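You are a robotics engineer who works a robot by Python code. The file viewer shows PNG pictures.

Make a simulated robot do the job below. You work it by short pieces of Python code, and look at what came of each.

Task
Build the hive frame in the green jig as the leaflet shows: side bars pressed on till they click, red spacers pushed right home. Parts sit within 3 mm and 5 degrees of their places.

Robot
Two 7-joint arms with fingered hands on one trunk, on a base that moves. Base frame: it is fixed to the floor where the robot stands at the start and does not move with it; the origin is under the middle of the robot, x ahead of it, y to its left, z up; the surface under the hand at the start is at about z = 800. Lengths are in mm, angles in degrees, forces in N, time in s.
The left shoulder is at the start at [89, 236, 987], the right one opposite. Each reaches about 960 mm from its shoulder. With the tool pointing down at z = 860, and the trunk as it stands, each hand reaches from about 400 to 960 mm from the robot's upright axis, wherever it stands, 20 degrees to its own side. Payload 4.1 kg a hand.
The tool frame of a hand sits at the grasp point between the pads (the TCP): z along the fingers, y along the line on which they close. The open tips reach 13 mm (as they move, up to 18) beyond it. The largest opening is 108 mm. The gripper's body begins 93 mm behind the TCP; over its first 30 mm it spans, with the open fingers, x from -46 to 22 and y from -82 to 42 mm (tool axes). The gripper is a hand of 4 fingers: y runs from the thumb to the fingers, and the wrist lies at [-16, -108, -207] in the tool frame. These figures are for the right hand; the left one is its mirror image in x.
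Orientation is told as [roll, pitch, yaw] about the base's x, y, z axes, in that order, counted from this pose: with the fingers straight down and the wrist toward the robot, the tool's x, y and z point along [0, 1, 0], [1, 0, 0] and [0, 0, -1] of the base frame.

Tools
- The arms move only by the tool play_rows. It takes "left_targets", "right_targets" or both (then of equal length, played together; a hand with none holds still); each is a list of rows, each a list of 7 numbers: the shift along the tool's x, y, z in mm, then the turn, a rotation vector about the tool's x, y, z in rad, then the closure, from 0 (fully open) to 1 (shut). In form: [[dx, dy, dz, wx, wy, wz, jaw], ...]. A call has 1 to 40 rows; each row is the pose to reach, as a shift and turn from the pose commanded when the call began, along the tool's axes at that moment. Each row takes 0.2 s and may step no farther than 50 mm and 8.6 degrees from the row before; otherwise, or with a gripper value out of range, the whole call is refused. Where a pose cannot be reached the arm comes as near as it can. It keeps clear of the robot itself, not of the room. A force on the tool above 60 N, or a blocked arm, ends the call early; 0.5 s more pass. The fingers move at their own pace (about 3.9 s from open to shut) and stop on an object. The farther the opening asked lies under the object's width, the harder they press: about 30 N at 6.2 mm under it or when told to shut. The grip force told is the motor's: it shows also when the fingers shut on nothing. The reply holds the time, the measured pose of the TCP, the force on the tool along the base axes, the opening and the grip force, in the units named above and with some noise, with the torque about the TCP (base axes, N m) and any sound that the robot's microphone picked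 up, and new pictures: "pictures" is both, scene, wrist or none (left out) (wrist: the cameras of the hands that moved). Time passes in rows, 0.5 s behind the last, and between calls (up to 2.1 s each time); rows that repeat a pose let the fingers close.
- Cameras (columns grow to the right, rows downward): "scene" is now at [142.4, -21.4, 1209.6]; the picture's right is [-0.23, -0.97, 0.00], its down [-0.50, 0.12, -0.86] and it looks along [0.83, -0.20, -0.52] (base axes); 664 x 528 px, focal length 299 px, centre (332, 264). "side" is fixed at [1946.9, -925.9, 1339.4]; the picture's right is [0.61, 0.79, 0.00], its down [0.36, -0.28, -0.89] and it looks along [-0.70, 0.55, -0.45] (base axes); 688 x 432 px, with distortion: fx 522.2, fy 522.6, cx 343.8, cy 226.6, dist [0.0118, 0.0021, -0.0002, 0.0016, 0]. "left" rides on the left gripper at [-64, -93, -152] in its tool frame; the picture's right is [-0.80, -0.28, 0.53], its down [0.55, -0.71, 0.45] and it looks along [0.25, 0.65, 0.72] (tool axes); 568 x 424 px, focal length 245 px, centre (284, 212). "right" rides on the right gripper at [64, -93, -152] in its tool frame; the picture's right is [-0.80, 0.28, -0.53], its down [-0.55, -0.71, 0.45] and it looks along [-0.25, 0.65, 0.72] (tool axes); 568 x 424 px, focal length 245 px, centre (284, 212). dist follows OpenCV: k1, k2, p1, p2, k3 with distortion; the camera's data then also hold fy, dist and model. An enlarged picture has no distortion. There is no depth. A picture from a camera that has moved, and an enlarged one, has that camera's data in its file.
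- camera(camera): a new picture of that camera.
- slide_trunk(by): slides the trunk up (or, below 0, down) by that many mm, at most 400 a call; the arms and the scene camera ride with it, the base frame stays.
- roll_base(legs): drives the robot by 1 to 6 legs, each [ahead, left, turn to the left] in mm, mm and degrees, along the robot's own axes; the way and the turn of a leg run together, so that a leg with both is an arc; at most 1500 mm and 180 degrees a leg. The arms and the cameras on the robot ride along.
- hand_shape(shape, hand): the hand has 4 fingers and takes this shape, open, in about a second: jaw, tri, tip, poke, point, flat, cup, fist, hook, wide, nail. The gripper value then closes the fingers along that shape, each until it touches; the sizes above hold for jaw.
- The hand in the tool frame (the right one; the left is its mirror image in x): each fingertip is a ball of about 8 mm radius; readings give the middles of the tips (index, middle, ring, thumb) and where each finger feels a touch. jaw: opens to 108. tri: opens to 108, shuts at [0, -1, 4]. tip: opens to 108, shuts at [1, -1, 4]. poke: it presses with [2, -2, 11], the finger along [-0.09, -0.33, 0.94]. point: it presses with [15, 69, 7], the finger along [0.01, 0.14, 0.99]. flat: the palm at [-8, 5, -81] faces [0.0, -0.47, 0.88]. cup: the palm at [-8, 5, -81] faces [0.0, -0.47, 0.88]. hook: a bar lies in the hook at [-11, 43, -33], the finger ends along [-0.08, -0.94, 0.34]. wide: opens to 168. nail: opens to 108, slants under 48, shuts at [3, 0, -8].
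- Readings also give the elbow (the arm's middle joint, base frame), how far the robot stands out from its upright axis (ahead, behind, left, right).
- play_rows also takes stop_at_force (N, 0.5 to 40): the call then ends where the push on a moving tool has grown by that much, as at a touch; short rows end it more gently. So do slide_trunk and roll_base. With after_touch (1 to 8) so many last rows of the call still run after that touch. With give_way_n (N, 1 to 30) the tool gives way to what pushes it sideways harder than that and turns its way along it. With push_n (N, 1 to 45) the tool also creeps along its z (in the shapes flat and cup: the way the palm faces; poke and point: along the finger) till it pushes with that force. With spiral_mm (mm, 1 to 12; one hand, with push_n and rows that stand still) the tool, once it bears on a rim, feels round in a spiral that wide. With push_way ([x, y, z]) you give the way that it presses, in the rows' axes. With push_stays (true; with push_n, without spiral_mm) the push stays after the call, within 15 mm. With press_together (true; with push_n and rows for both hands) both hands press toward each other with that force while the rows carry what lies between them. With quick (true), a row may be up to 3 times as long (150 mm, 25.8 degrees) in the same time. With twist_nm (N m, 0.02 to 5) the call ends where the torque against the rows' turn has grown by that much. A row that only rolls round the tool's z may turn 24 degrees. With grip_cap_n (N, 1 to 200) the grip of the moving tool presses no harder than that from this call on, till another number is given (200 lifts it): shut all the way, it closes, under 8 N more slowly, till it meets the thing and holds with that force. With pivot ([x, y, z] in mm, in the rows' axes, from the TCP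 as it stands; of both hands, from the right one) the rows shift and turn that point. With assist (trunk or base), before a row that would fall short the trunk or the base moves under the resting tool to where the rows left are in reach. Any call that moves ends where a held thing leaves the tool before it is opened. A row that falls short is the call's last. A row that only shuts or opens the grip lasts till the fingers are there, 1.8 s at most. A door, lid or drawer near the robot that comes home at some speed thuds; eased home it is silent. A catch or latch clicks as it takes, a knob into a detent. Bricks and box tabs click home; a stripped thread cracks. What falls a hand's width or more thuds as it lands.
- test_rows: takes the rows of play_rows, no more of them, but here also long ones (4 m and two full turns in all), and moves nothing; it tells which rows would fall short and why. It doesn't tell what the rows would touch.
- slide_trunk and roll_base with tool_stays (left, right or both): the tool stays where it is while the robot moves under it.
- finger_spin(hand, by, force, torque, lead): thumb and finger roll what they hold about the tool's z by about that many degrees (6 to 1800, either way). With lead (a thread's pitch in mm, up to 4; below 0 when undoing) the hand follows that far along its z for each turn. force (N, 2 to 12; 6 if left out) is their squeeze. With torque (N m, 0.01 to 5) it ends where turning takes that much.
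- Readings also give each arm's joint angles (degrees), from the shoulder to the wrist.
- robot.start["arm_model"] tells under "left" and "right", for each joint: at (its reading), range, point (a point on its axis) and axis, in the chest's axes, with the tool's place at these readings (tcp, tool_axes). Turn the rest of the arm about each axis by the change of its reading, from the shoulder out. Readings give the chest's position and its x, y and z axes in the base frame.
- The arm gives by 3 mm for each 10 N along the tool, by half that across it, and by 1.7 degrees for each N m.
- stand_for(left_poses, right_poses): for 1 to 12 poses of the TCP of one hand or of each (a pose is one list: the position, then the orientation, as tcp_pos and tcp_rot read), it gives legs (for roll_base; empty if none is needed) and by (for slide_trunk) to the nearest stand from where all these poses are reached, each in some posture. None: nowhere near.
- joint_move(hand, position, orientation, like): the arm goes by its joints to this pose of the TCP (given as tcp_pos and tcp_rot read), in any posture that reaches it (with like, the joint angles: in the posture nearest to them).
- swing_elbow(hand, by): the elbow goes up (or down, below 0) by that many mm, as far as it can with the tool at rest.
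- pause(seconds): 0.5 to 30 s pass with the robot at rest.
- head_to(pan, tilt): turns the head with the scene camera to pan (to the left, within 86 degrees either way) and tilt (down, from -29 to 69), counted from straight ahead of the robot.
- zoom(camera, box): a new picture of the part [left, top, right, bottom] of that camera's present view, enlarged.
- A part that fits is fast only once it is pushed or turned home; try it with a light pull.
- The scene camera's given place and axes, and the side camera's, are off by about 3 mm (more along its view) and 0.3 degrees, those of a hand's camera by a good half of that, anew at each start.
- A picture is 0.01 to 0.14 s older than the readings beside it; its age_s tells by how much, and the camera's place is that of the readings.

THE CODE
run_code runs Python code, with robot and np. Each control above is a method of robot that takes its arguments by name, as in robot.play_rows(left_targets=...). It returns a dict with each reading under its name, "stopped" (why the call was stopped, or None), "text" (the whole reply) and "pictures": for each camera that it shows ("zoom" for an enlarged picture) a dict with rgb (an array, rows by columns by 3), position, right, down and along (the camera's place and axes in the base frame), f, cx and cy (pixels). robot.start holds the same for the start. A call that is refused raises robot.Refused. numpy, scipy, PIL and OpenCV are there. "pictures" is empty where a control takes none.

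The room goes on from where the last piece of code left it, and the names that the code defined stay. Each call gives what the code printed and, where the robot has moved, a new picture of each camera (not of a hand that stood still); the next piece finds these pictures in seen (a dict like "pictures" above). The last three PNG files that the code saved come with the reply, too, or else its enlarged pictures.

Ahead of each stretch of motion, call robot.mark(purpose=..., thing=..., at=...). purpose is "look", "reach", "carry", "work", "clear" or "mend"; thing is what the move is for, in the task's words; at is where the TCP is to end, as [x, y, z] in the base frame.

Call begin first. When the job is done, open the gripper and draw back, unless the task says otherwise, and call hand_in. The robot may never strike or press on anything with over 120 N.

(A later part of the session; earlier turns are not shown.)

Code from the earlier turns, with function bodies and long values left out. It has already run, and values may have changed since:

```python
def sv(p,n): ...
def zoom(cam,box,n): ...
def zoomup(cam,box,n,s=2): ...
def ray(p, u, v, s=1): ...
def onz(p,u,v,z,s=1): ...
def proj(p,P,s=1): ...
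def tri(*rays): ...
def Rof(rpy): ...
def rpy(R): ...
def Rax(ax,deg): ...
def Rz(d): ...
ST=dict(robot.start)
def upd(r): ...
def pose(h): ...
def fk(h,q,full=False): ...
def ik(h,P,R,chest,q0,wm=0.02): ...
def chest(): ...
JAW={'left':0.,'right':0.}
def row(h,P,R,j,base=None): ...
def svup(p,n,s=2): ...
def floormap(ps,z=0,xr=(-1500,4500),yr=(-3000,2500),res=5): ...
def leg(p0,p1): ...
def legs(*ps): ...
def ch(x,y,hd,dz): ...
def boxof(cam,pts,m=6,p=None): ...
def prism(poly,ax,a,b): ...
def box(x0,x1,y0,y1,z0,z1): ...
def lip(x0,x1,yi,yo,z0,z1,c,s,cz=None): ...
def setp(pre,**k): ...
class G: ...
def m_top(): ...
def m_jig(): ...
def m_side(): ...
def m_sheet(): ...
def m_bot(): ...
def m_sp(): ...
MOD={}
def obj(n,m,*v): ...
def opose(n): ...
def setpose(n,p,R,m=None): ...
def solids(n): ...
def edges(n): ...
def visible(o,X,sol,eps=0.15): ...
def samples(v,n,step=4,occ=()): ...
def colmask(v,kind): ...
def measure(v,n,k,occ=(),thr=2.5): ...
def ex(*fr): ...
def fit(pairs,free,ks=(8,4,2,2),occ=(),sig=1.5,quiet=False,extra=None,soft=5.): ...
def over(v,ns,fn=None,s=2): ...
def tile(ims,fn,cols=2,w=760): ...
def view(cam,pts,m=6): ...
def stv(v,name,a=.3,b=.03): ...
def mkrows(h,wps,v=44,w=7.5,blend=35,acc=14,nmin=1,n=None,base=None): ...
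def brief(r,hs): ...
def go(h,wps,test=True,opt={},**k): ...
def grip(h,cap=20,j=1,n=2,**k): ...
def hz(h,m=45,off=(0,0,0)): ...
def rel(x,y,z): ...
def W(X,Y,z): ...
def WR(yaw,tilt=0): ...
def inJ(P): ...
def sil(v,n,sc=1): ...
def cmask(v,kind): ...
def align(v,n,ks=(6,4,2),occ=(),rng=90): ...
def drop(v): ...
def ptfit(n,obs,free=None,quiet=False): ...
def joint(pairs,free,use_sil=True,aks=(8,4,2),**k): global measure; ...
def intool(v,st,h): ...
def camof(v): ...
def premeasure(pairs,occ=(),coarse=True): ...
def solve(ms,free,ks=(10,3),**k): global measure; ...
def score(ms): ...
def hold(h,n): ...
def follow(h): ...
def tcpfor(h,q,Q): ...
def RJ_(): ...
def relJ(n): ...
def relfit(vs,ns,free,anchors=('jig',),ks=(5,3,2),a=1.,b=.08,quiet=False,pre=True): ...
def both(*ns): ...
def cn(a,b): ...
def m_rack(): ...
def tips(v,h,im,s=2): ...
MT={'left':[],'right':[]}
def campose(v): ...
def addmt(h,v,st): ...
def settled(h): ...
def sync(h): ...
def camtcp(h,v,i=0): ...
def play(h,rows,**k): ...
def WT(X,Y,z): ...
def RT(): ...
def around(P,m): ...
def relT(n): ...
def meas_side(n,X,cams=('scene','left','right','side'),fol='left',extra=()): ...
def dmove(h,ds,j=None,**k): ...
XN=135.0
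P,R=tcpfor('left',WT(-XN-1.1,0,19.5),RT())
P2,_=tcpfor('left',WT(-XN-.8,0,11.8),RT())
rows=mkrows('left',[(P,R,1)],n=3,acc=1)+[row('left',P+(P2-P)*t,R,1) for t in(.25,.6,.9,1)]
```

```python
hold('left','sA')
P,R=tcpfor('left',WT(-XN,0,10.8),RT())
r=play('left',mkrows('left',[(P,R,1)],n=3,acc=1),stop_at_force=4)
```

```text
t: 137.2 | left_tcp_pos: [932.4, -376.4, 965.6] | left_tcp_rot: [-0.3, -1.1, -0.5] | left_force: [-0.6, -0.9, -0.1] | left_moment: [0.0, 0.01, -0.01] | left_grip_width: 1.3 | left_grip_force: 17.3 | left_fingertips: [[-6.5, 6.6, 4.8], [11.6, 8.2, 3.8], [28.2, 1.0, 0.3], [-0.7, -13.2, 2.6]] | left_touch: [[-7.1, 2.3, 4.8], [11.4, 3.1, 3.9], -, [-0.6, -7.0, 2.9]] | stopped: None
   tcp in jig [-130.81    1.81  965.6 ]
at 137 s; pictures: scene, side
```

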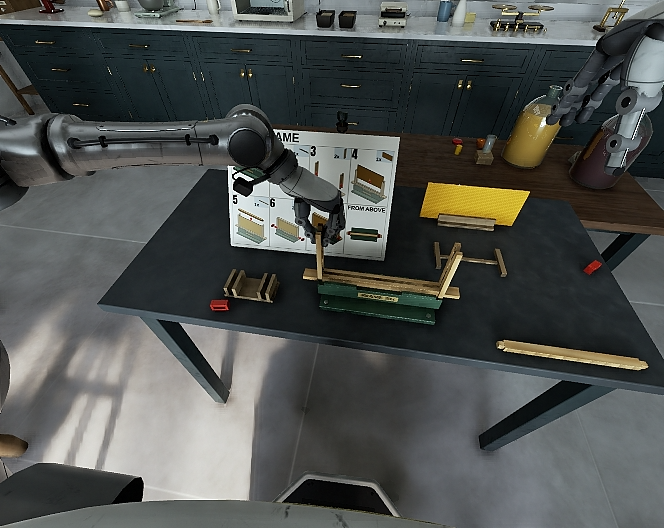

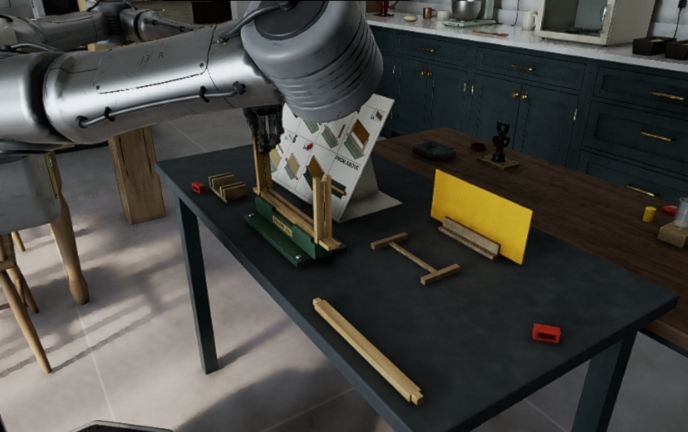

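```python
vs,vz=meas_side('sA',-XN,cams=('scene','left','side'),extra=('sB',))
```

```text
pred [-132.4     0.84   10.09   -0.24   -0.24    0.1 ]
meas [-135.03    1.7    12.06    1.2     0.41    2.3 ]
at 137 s; pictures: z1.png, z2.png
```

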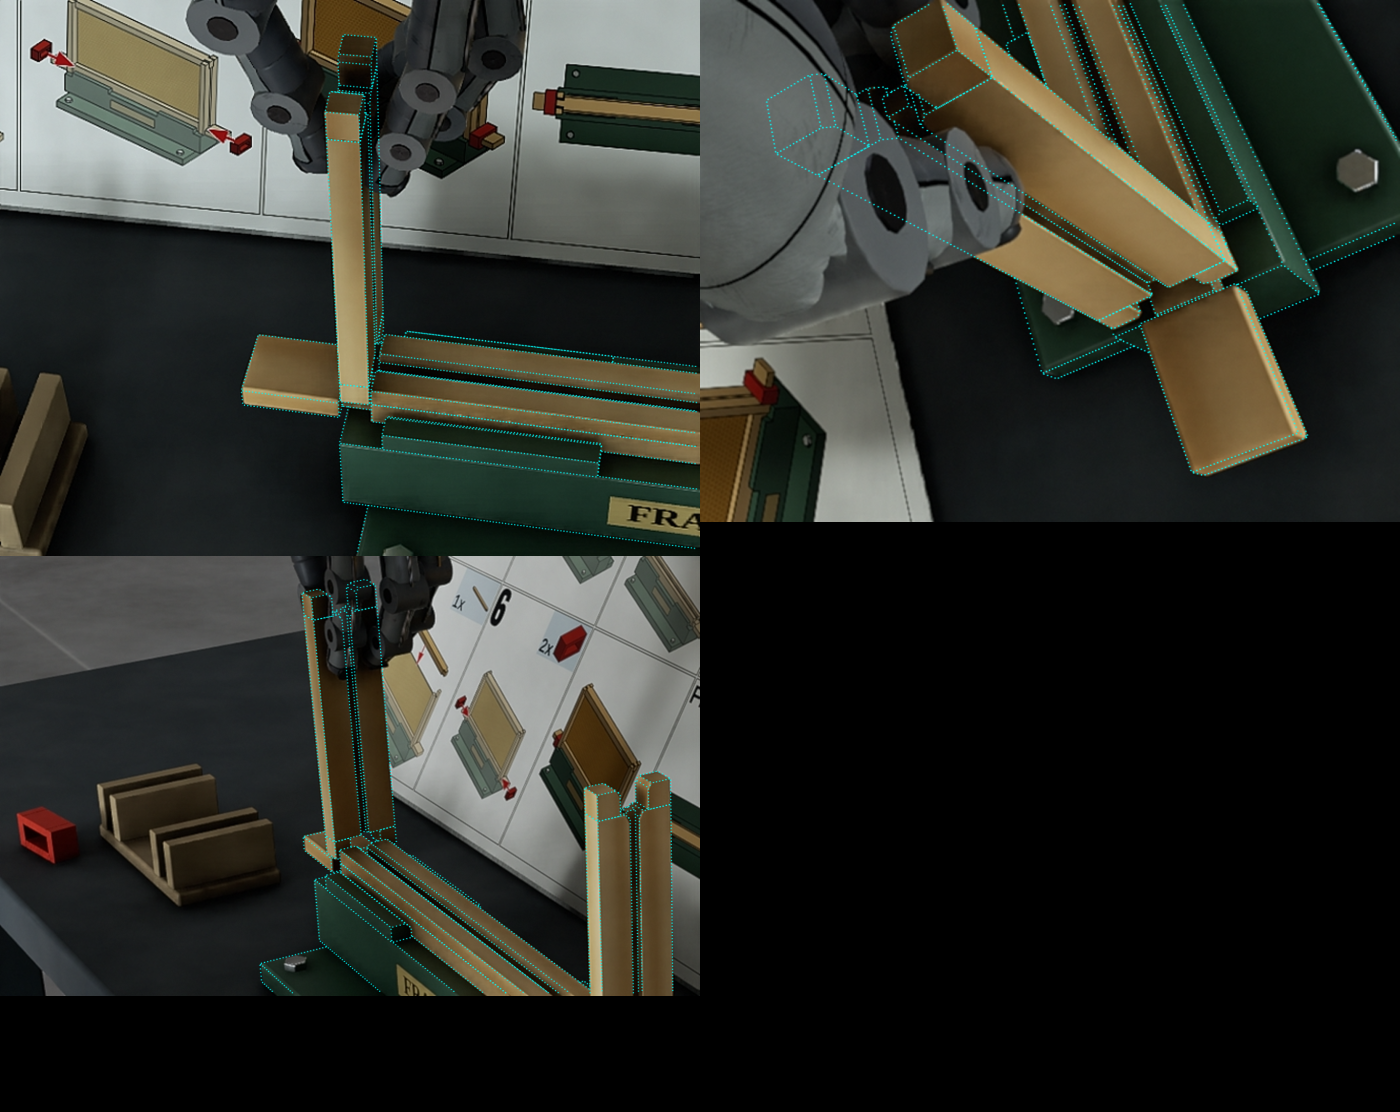

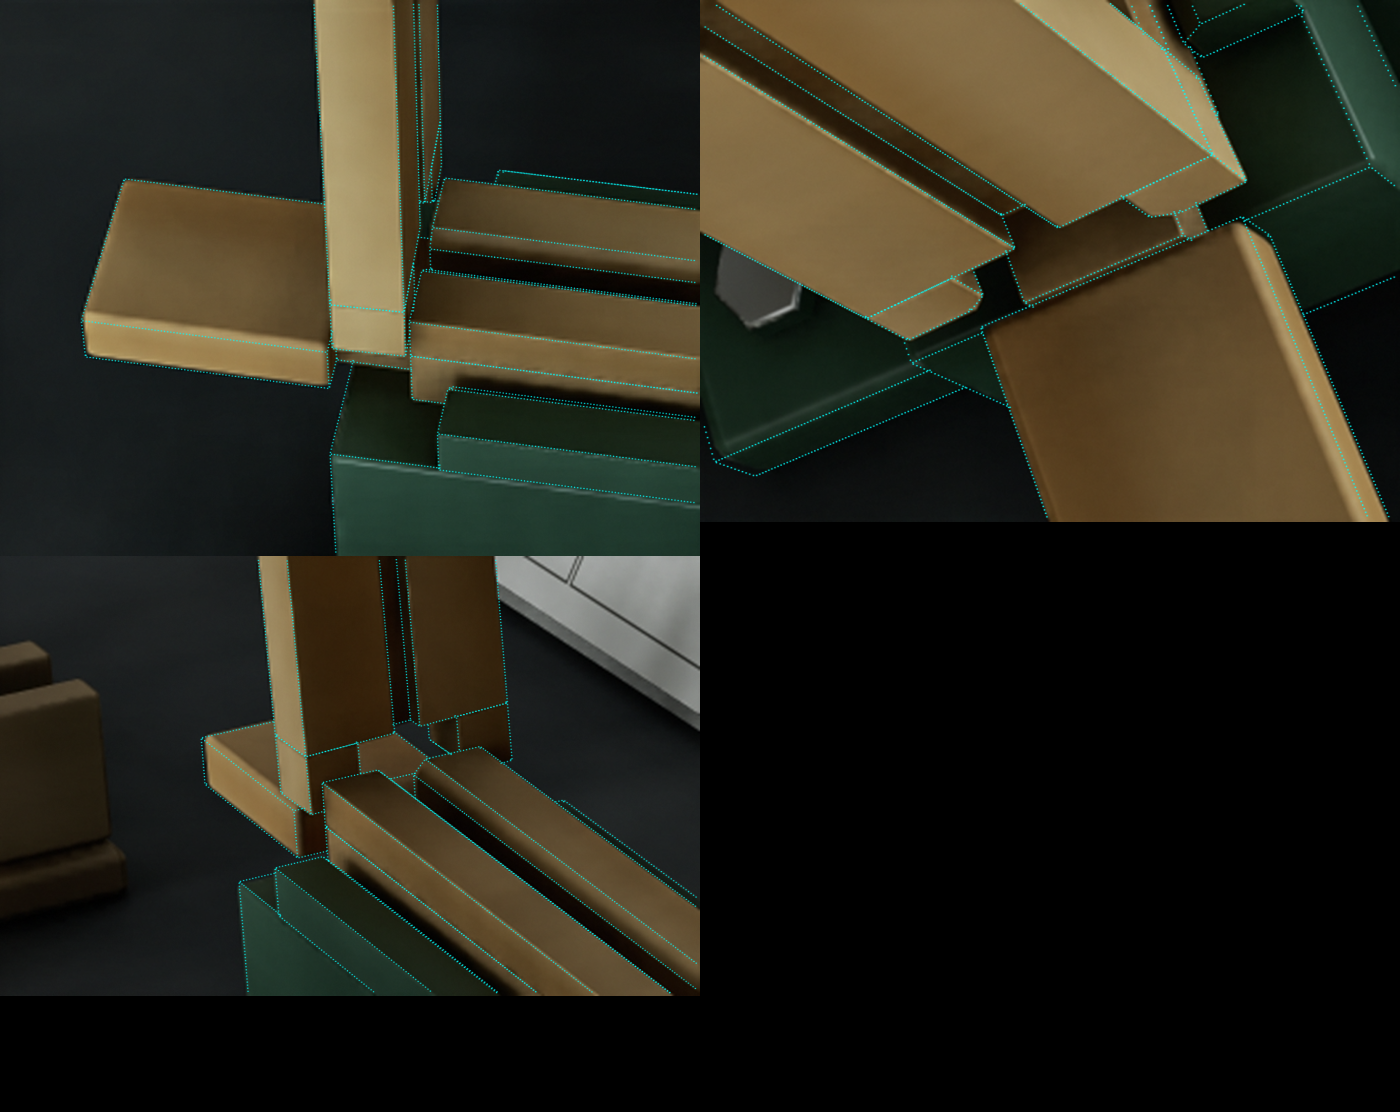

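```python
hold('left','sA')
robot.mark(purpose='work',thing='side bar',at=list(tcpfor('left',WT(-XN,0,0),RT())[0]))
P,R=tcpfor('left',WT(-XN+.2,0,10),RT())
rows=mkrows('left',[(P,R,1)],n=2,acc=1)+[row('left',P+[0,0,-z],R,1) for z in(1.5,3,4.5,6)]
r=play('left',rows,stop_at_force=5);follow('left');print(relT('sA'))
```

```text
t: 138.8 | left_tcp_pos: [931.2, -375.3, 963.0] | left_tcp_rot: [-1.1, -1.1, -2.8] | left_force: [-0.7, -0.1, 0.5] | left_moment: [0.0, 0.02, 0.04] | left_grip_width: 1.2 | left_grip_force: 16.9 | left_fingertips: [[-7.8, 6.9, 5.2], [11.6, 8.2, 3.8], [28.2, 1.0, 0.3], [-0.7, -13.2, 2.6]] | left_touch: [[-7.5, 1.8, 5.4], [11.7, 2.8, 4.1], -, [-0.5, -6.6, 2.6]] | stopped in row 5 (left hand): the force on the tool changed by as much as was asked; the commanded pose now lies on the row's line, as far along as the tool got | stopped: stopped in row 5 (left hand): the force on the tool changed by as much as was asked; the commanded pose now lies on the row's line, as far along as the tool got
   tcp in jig [-132.1    2.8  963. ]
[-136.25    1.36    9.46    0.4     0.38   -0.02]
at 139 s; pictures: scene, side
```

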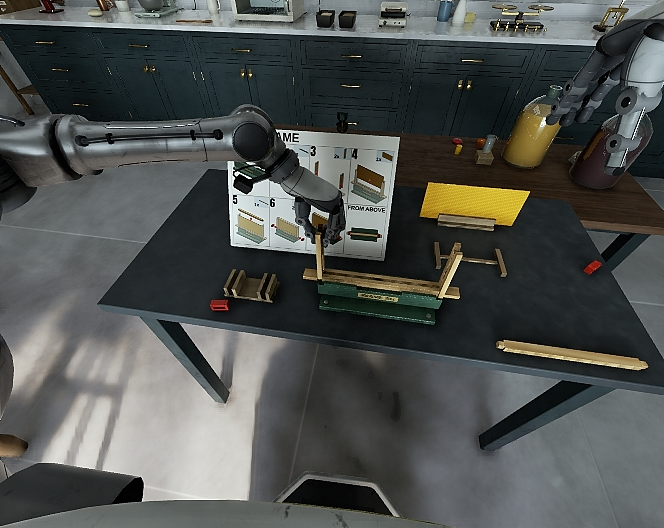

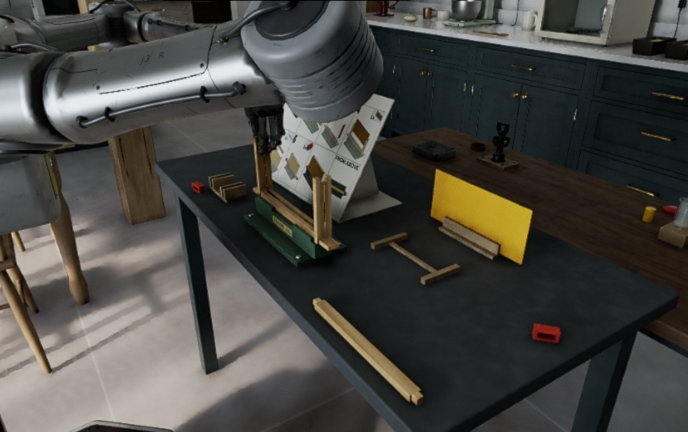

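```python
vs,vz=meas_side('sA',-XN,cams=('scene','left','side'),extra=('sB',))
```

```text
pred [-136.25    1.36    9.46    0.4     0.38   -0.02]
meas [-134.55    2.26    9.46    0.55    0.14   -0.15]
at 139 s; pictures: z1.png, z2.png
```

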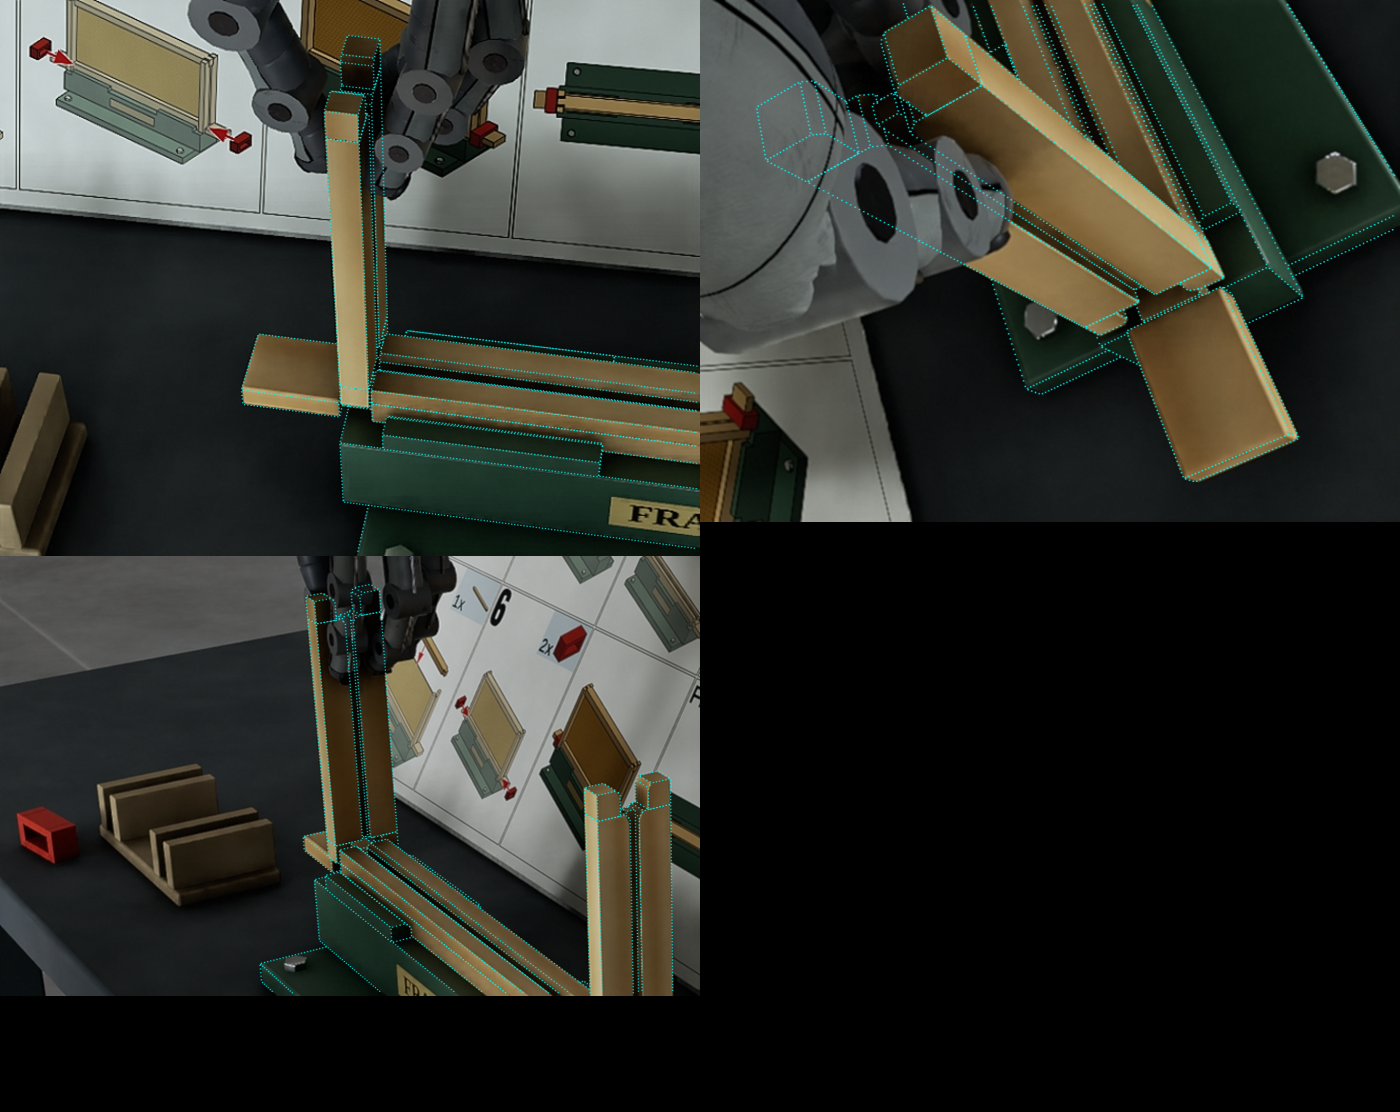

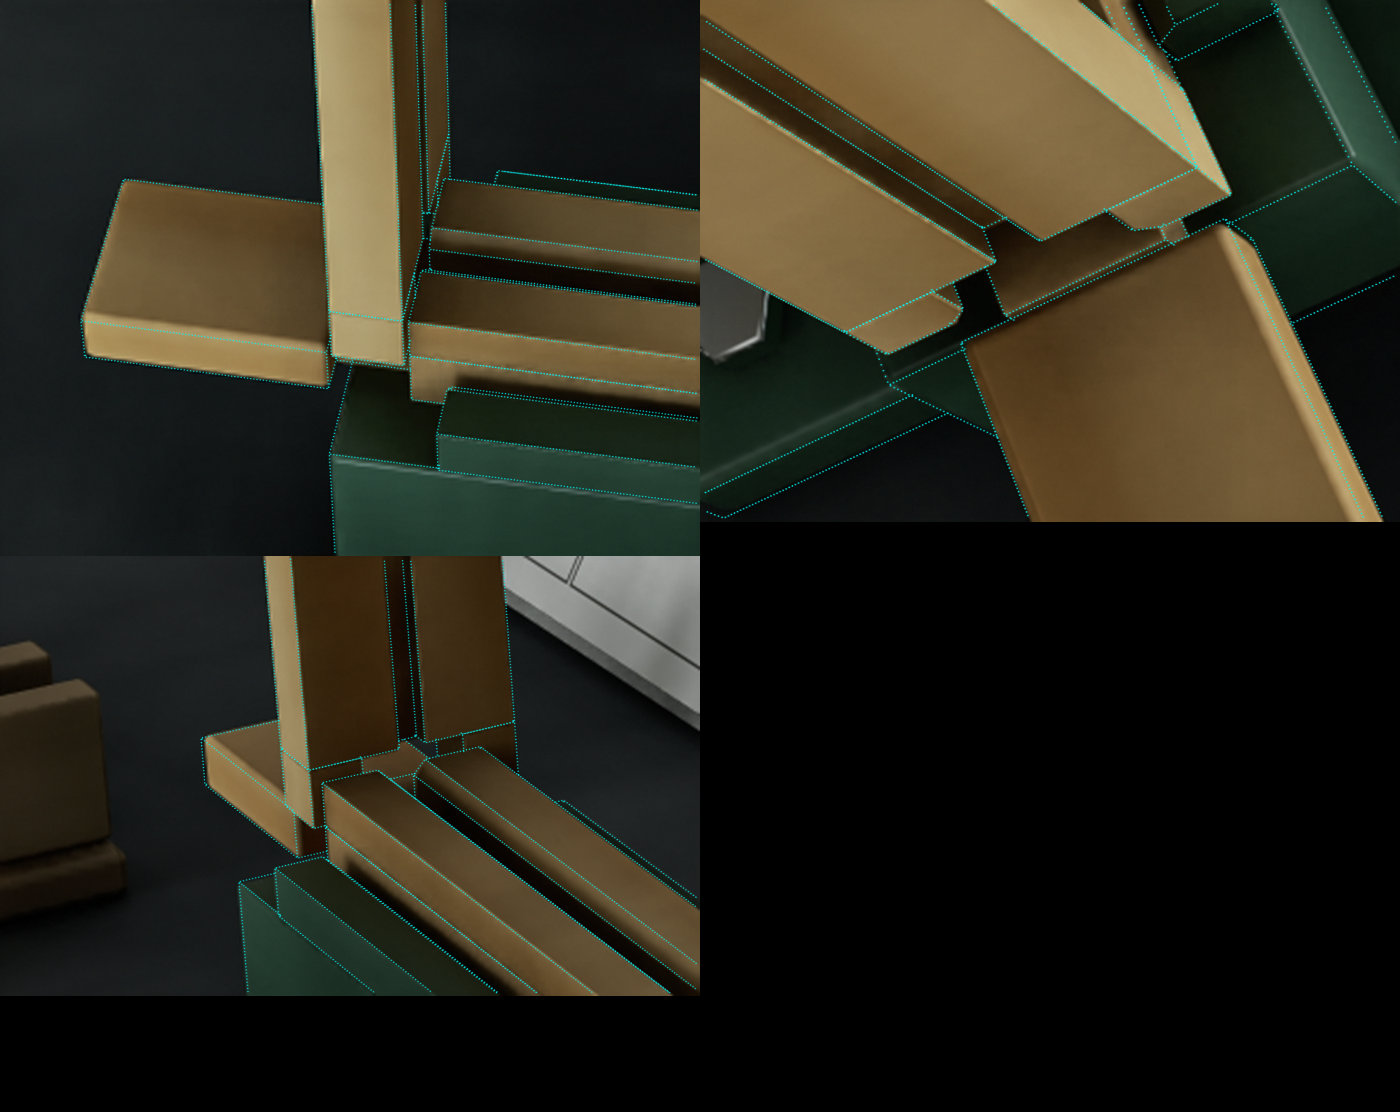

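```python
hold('left','sA')
r=dmove('left',[(0,-1.3,.4),(0,-2.3,.2),(0,-2.3,-.5)]+[(0,-2.3,-z) for z in np.arange(2,15.1,1.6)],stop_at_force=14)
```

```text
t: 141.7 | left_tcp_pos: [931.1, -378.2, 952.4] | left_tcp_rot: [-1.0, -1.1, -2.7] | left_force: [-1.8, 0.4, 9.7] | left_moment: [0.0, 0.08, 0.03] | left_grip_width: 1.9 | left_grip_force: 17.2 | left_fingertips: [[-7.8, 6.9, 5.2], [11.6, 8.2, 3.8], [28.2, 1.0, 0.3], [-0.7, -13.2, 2.6]] | left_touch: [[-8.7, 2.1, 5.3], [10.4, 2.8, 4.2], -, [-0.2, -7.7, 3.0]] | heard: snap | stopped: None
   tcp in jig [-131.95   -0.1   952.4 ]
at 142 s; pictures: scene, left, side
```

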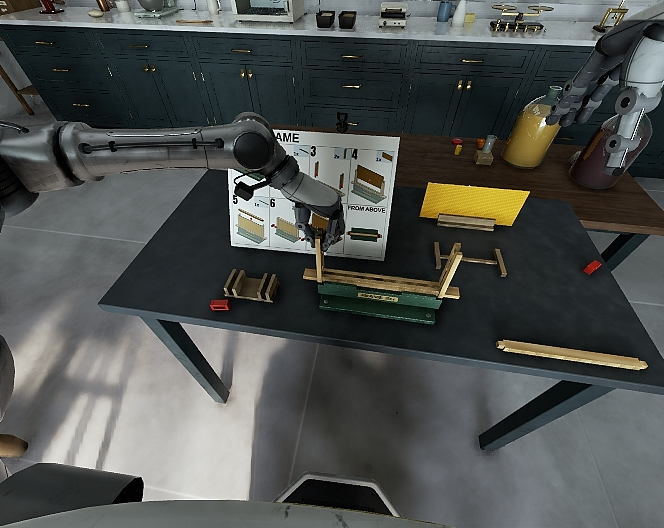

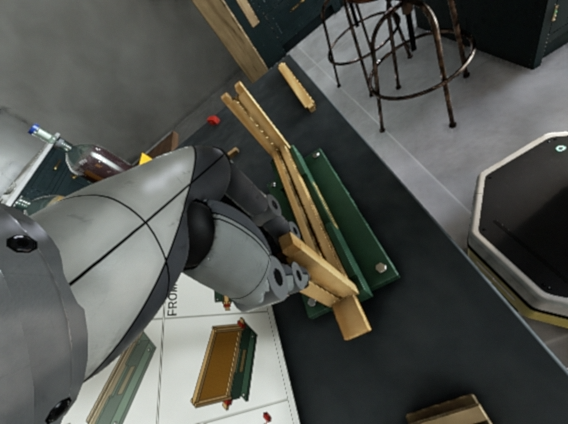

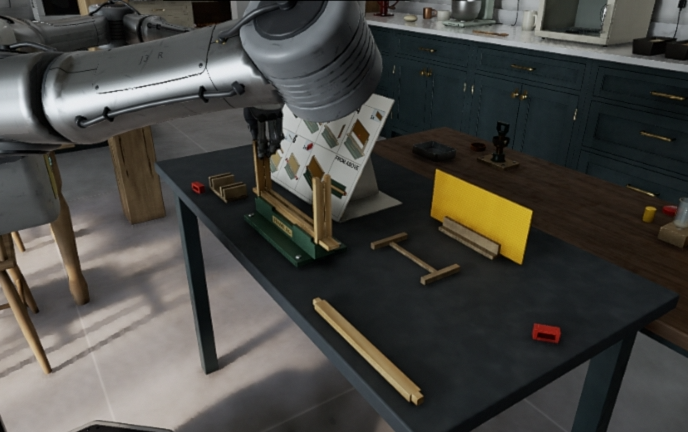

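```python
vs,vz=meas_side('sA',-XN,cams=('scene','left','side'),extra=('sB',))
```

```text
pred [-134.4    -0.45   -1.14    0.65    0.14   -0.05]
meas [-134.94    0.04    0.27    0.31    0.02   -0.11]
at 142 s; pictures: z1.png, z2.png
```

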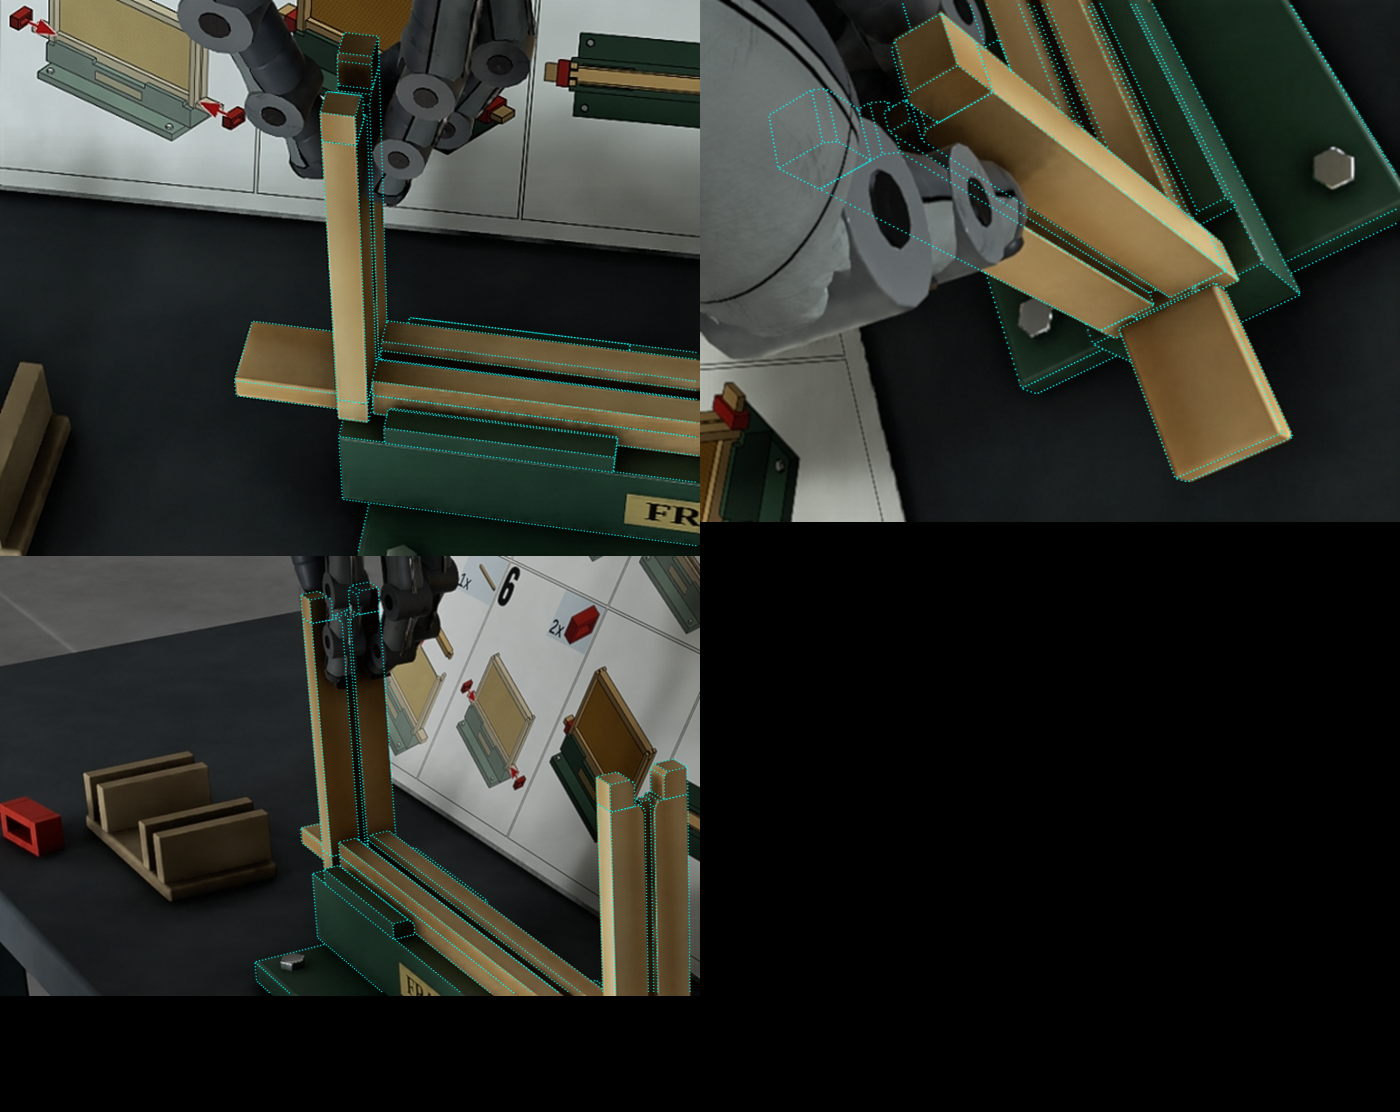

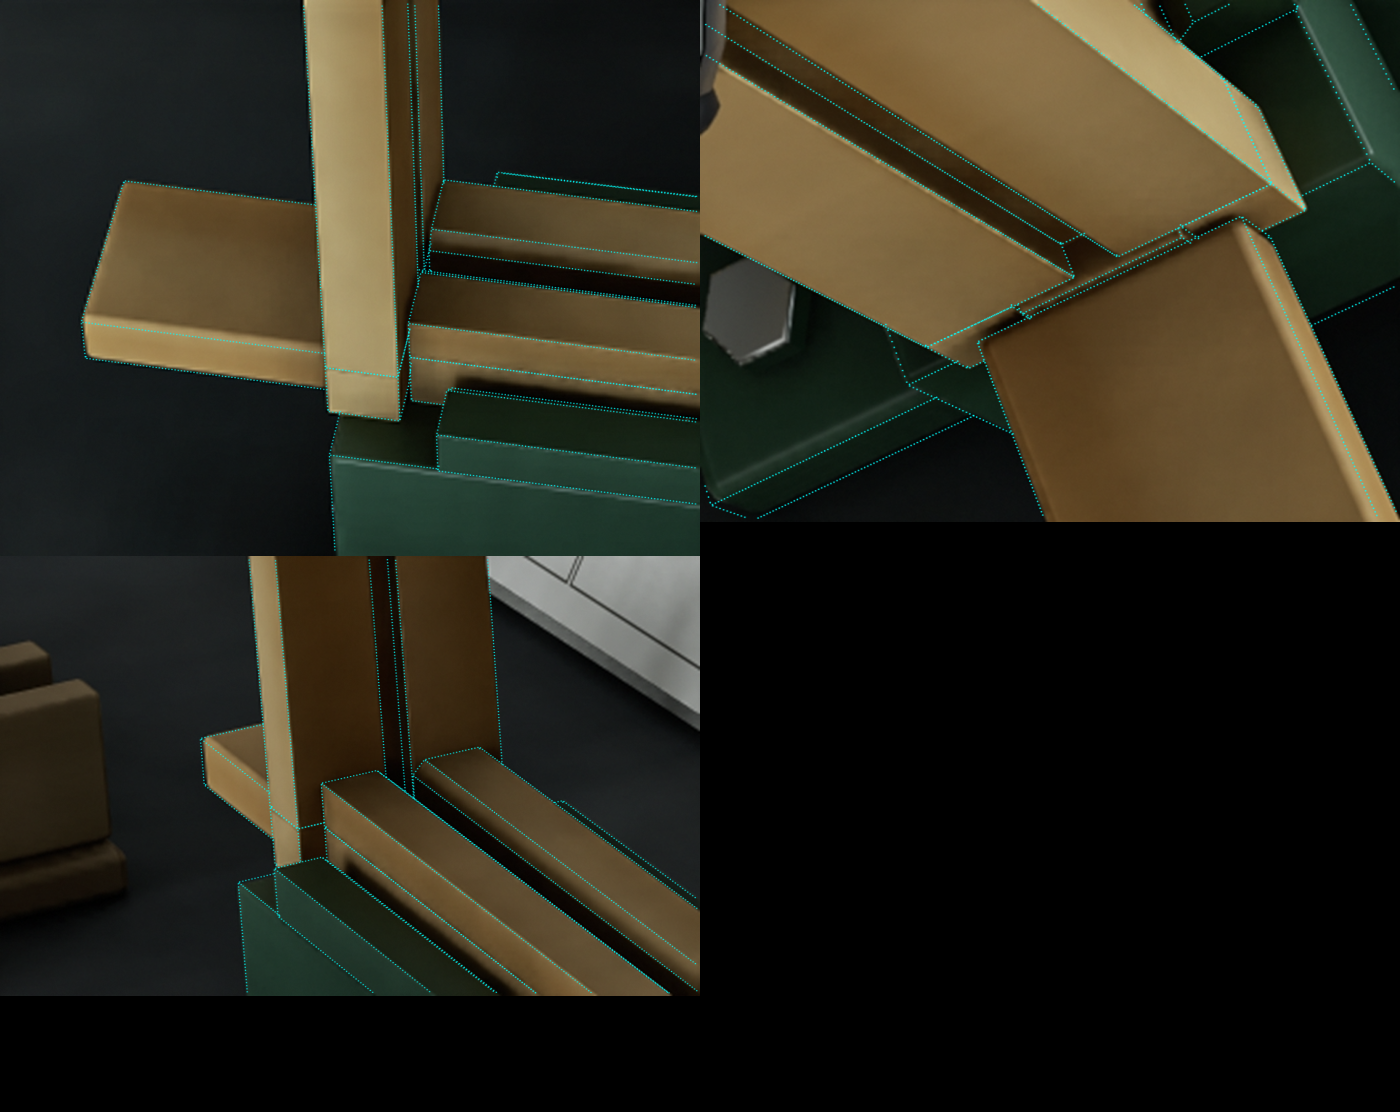

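```python
r=dmove('left',[(0,0,3),(0,0,6),(0,0,7.5)])
vz2=[view(c,around(WT(-XN,0,12),25),m=0) for c in('scene','side')]
tile([vz[0]['rgb'],vz[2]['rgb']]+[v['rgb'] for v in vz2],'z1.png',w=700)
```

```text
t: 142.8 | left_tcp_pos: [930.2, -379.5, 955.2] | left_tcp_rot: [-1.3, -1.1, -2.9] | left_force: [1.0, 0.3, -0.3] | left_moment: [0.02, 0.03, 0.0] | left_grip_width: 1.6 | left_grip_force: 16.1 | left_fingertips: [[-7.8, 6.9, 5.2], [11.6, 8.2, 3.8], [28.2, 1.0, 0.3], [-0.7, -13.2, 2.6]] | left_touch: [[-8.6, 2.4, 4.3], [10.2, 3.0, 4.4], -, [-0.2, -8.7, 3.3]] | stopped: None
   tcp in jig [-132.73   -1.47  955.2 ]
at 143 s; pictures: scene, side, z1.png
```

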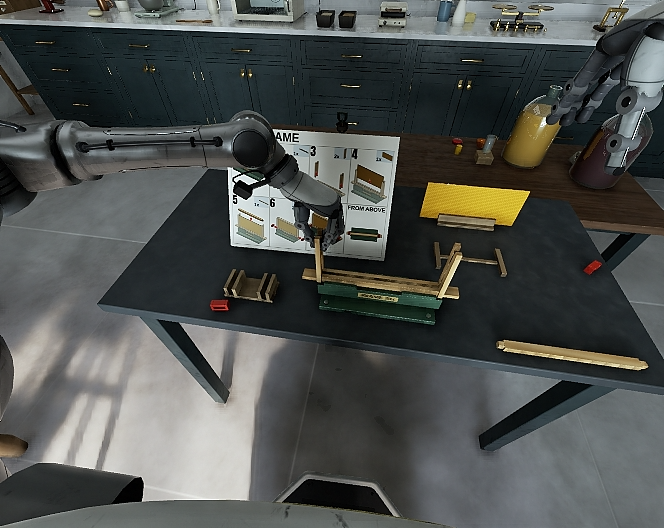

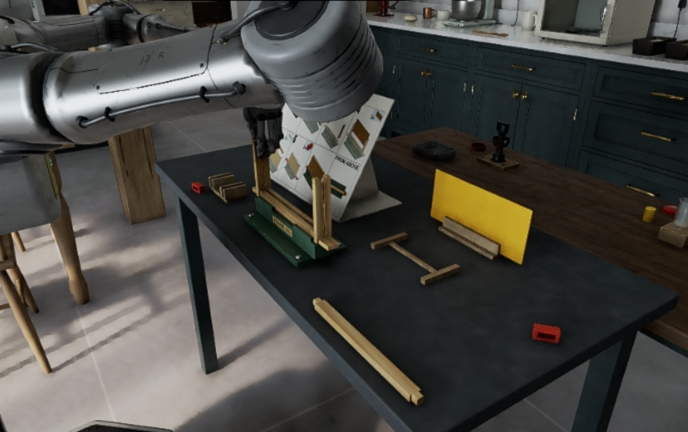

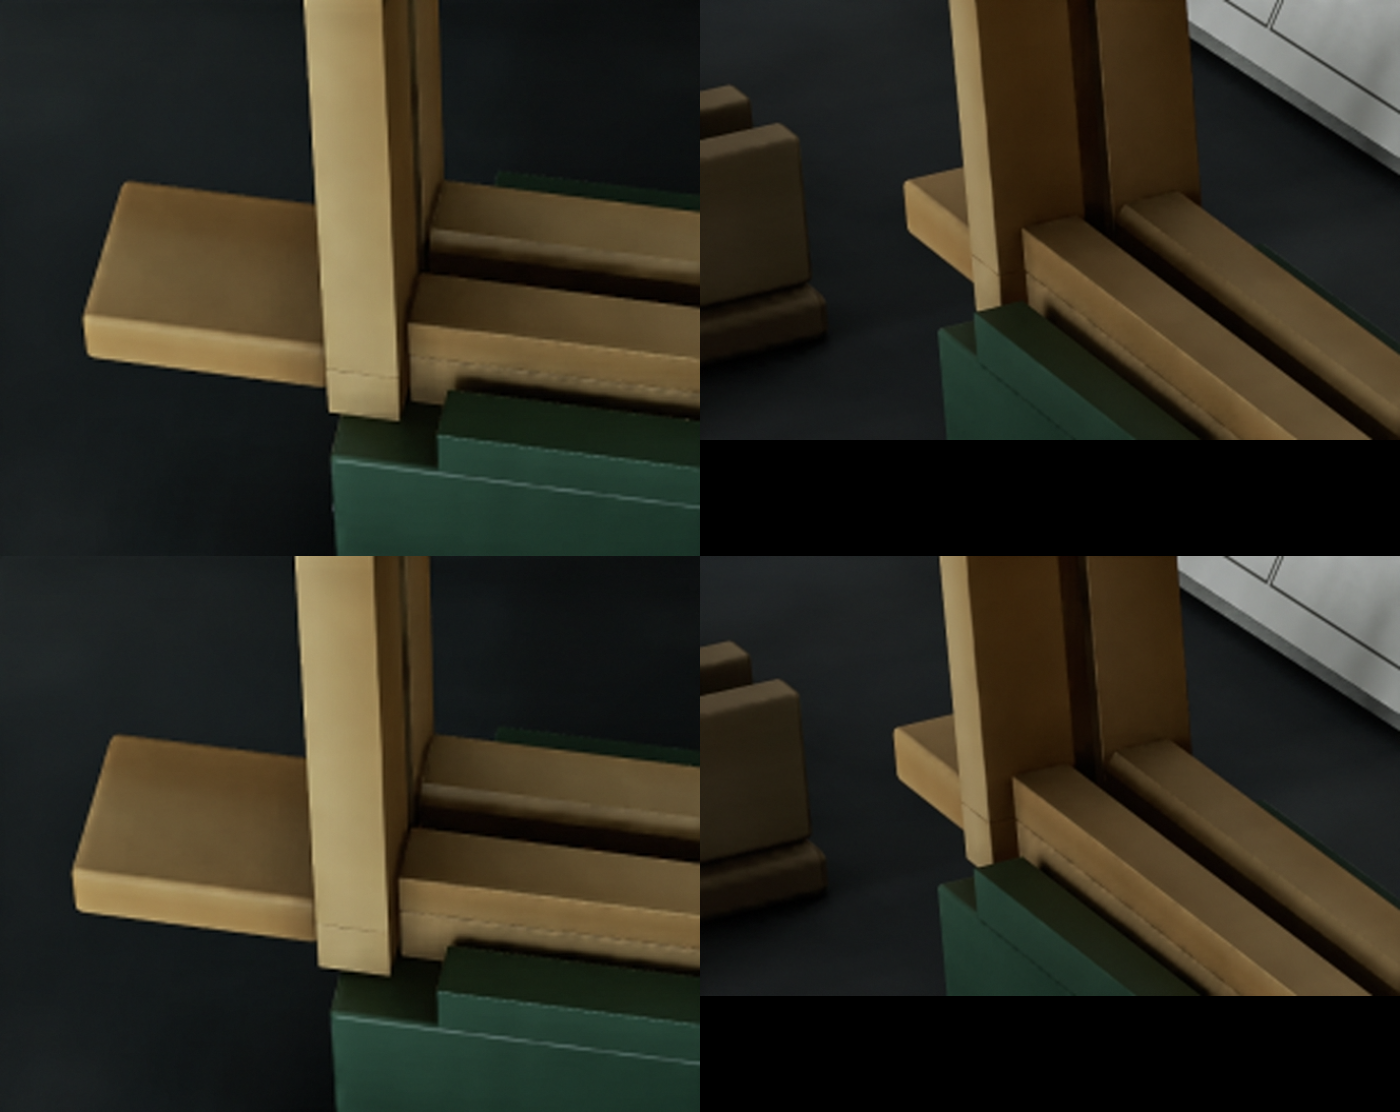

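```python
r=dmove('left',[(1.7,.5,0),(1.7,.5,-2.5)])
def m_frame():
    o=m_top()
    for s in(1,-1): o+=[(V+[s*135.05,0,.3],E) for V,E in m_side()]
    return o
MOD['th']=m_frame
vs=[view(c,both('jig','th')) for c in('scene','right','side')]
relfit(vs,['th'],ex('th:x,y,z,rz'),a=1.5)
tile([over(v,['th','jig']) for v in vs],'z1.png',cols=3,w=600)
print(relJ('sheet'),relJ('bot'),relJ('p1'),relJ('p2'))
```

```text
t: 143.7 | left_tcp_pos: [933.2, -378.3, 954.5] | left_tcp_rot: [-1.2, -1.1, -2.8] | left_force: [-0.4, 0.7, 0.4] | left_moment: [0.02, 0.02, -0.03] | left_grip_width: 1.6 | left_grip_force: 16.9 | left_fingertips: [[-7.8, 6.9, 5.2], [11.6, 8.2, 3.8], [28.2, 1.0, 0.3], [-0.7, -13.2, 2.6]] | left_touch: [[-8.2, 2.1, 4.7], [11.5, 4.3, 3.9], -, [-0.1, -7.9, 3.0]] | stopped: None
   tcp in jig [-129.85   -0.01  954.5 ]
scene/th:1578:0.25 scene/jig:788:0.25 right/th:1181:0.50 right/jig:555:0.25 side/th:1035:0.25 side/jig:347:0.50
s17right [-0.88  1.05  1.03 -0.09  0.02 -0.02]
s17scene [ 0.17 -0.38 -0.05 -0.05 -0.01  0.  ]
s17side [ 0.04  0.04 -0.01 -0.    0.    0.  ]
th in jig frame [  1.37  -0.73 845.12   0.     0.    -0.12]
[240.08 309.5  808.54  -2.48   0.    -0.01] [396.37 -89.53 799.43   0.     0.    -0.01] [-354.9   -90.76  808.95    0.      0.     99.87] [537.81 170.65 809.8    0.     0.   -48.5 ]
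at 144 s; pictures: scene, side, z1.png
```

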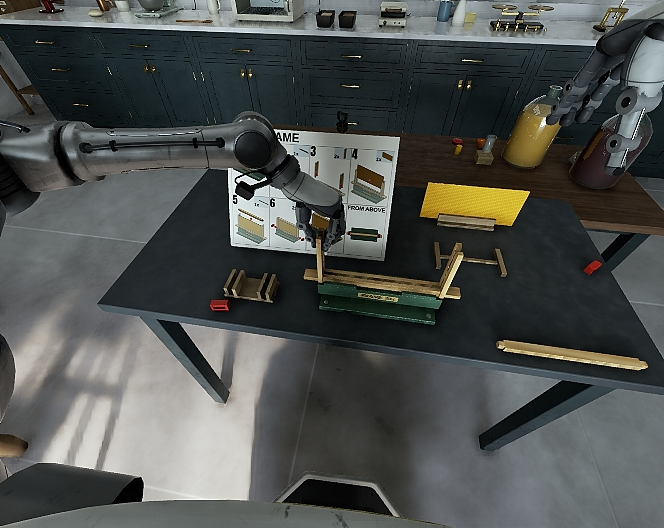

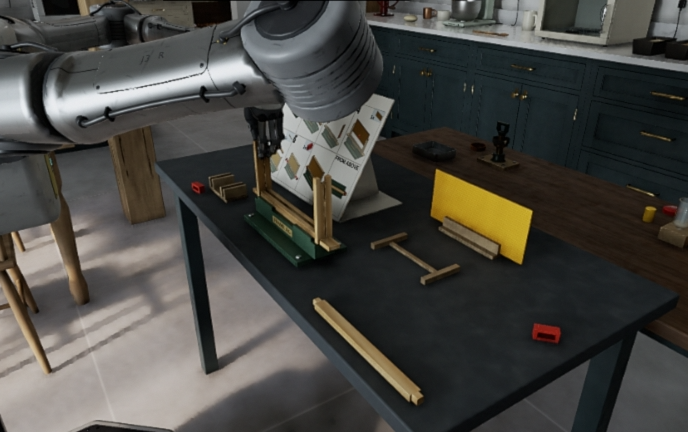

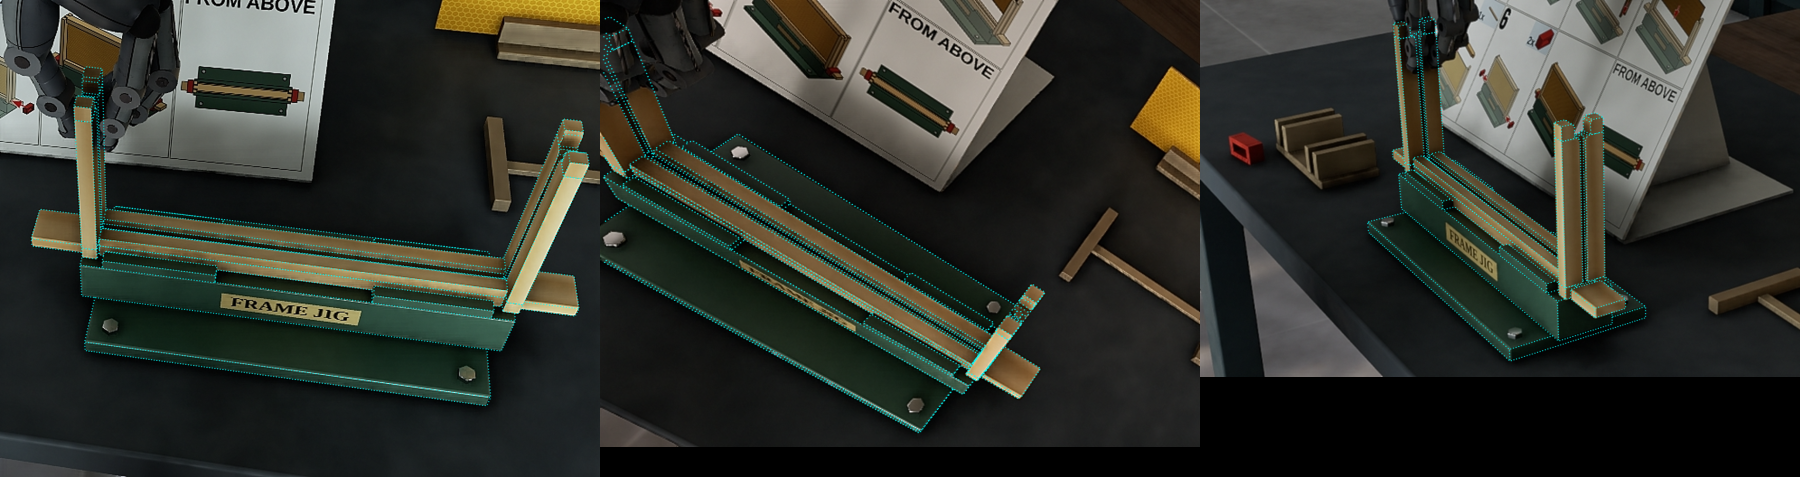

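```python
def simcam(h,P,R):
    a,A=MT[h][0];C=R@A.T;return dict(position=P-C@a,right=C[:,0],down=C[:,1],along=C[:,2],f=245,cx=284,cy=212)
for X,Y,z,yw in [(-330,-40,1010,-75),(-350,-70,960,-70),(-355,-85,930,-75)]:
    print(X,Y,z,yw,proj(simcam('left',W(X,Y,z),WR(yw)),np.array([WT(-135,0,130),WT(135,0,130),WT(-135,0,240),WT(-170,0,5)])).round().tolist())
def go2(lw,rw,lk={},rk={},opt={}):
    a=mkrows('left',lw,**lk);b=mkrows('right',rw,**rk);n=max(len(a),len(b));a+=[a[-1]]*(n-len(a));b+=[b[-1]]*(n-len(b))
    t=robot.test_rows(left_targets=a,right_targets=b)['text']
    if 'would fall short' in t: print(t);raise RuntimeError('short')
    r=upd(robot.play_rows(left_targets=a,right_targets=b,**opt));JAW['left']=a[-1][6];JAW['right']=b[-1][6];brief(r,['left','right'])
    print(inJ(pose('left')[0]),inJ(pose('right')[0]),ST['left_joint angles'],ST['right_joint angles']);return r
robot.mark(purpose='clear',thing='side bar',at=list(W(-350,-80,945)))
r=play('left',[[0,0,.8,0,0,0,1],[0,0,.8,0,0,0,.7]])
q,Q=opose('sheet');g=q+Q@[2,0,115-22];print(inJ(g))
robot.mark(purpose='reach',thing='foundation sheet',at=list(g))
p,R=pose('left')
r=go2([(p+[0,0,80],R,.7),(W(-270,-45,1020),WR(-82),.6),(W(-350,-80,945),WR(-75),.5)],
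      [(g+[0,-15,130],WR(0),.6),(g+[0,0,45],WR(0),.72)],lk=dict(blend=25,acc=10),rk=dict(acc=8))
```

```text
-330 -40 1010 -75 [[266.0, 143.0], [263.0, 53.0], [205.0, 75.0], [311.0, 206.0]]
-350 -70 960 -70 [[236.0, 109.0], [252.0, 19.0], [161.0, 26.0], [286.0, 182.0]]
-355 -85 930 -75 [[200.0, 106.0], [218.0, 23.0], [110.0, 18.0], [260.0, 179.0]]
t: 145.6 | left_tcp_pos: [932.1, -378.1, 952.7] | left_tcp_rot: [-1.2, -1.1, -2.8] | left_force: [-0.5, -0.1, 0.0] | left_moment: [-0.01, 0.01, -0.01] | left_grip_width: 33.5 | left_grip_force: 0.2 | left_fingertips: [[-9.5, 23.7, 4.2], [9.4, 23.6, 4.4], [28.1, 26.0, 0.0], [2.7, -25.1, 2.4]] | stopped: None
   tcp in jig [-130.96    0.09  952.7 ]
[242.08 313.53 901.45]
t: 150.1 | left_tcp_pos: [707.2, -441.0, 944.4] | left_tcp_rot: [-0.2, -0.3, 10.0] | left_force: [0.0, 0.1, 1.2] | left_moment: [0.04, 0.01, 0.01] | left_grip_width: 53.3 | left_grip_force: 0.0 | left_fingertips: [[-8.4, 34.0, 4.5], [10.6, 35.0, 4.1], [28.2, 34.8, -0.2], [2.7, -34.2, 3.3]] | right_tcp_pos: [1330.5, -98.3, 948.0] | right_tcp_rot: [0.0, -0.3, 85.1] | right_force: [-0.6, -0.5, 0.3] | right_moment: [0.0, -0.02, 0.01] | right_grip_width: 30.3 | right_grip_force: 0.1 | right_fingertips: [[7.7, 23.8, 3.6], [-10.3, 23.1, 4.4], [-26.7, 23.7, -0.1], [-0.9, -23.7, 3.4]] | stopped: None
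[-349.61  -81.94  944.4 ] [241.87 313.16 948.  ] [62.4, 91.3, -67.0, 125.9, 116.9, -47.1, -40.8] [69.7, 44.4, -45.4, 45.6, -120.0, 60.9, -164.5]
at 150 s; pictures: scene, right, left, side
```

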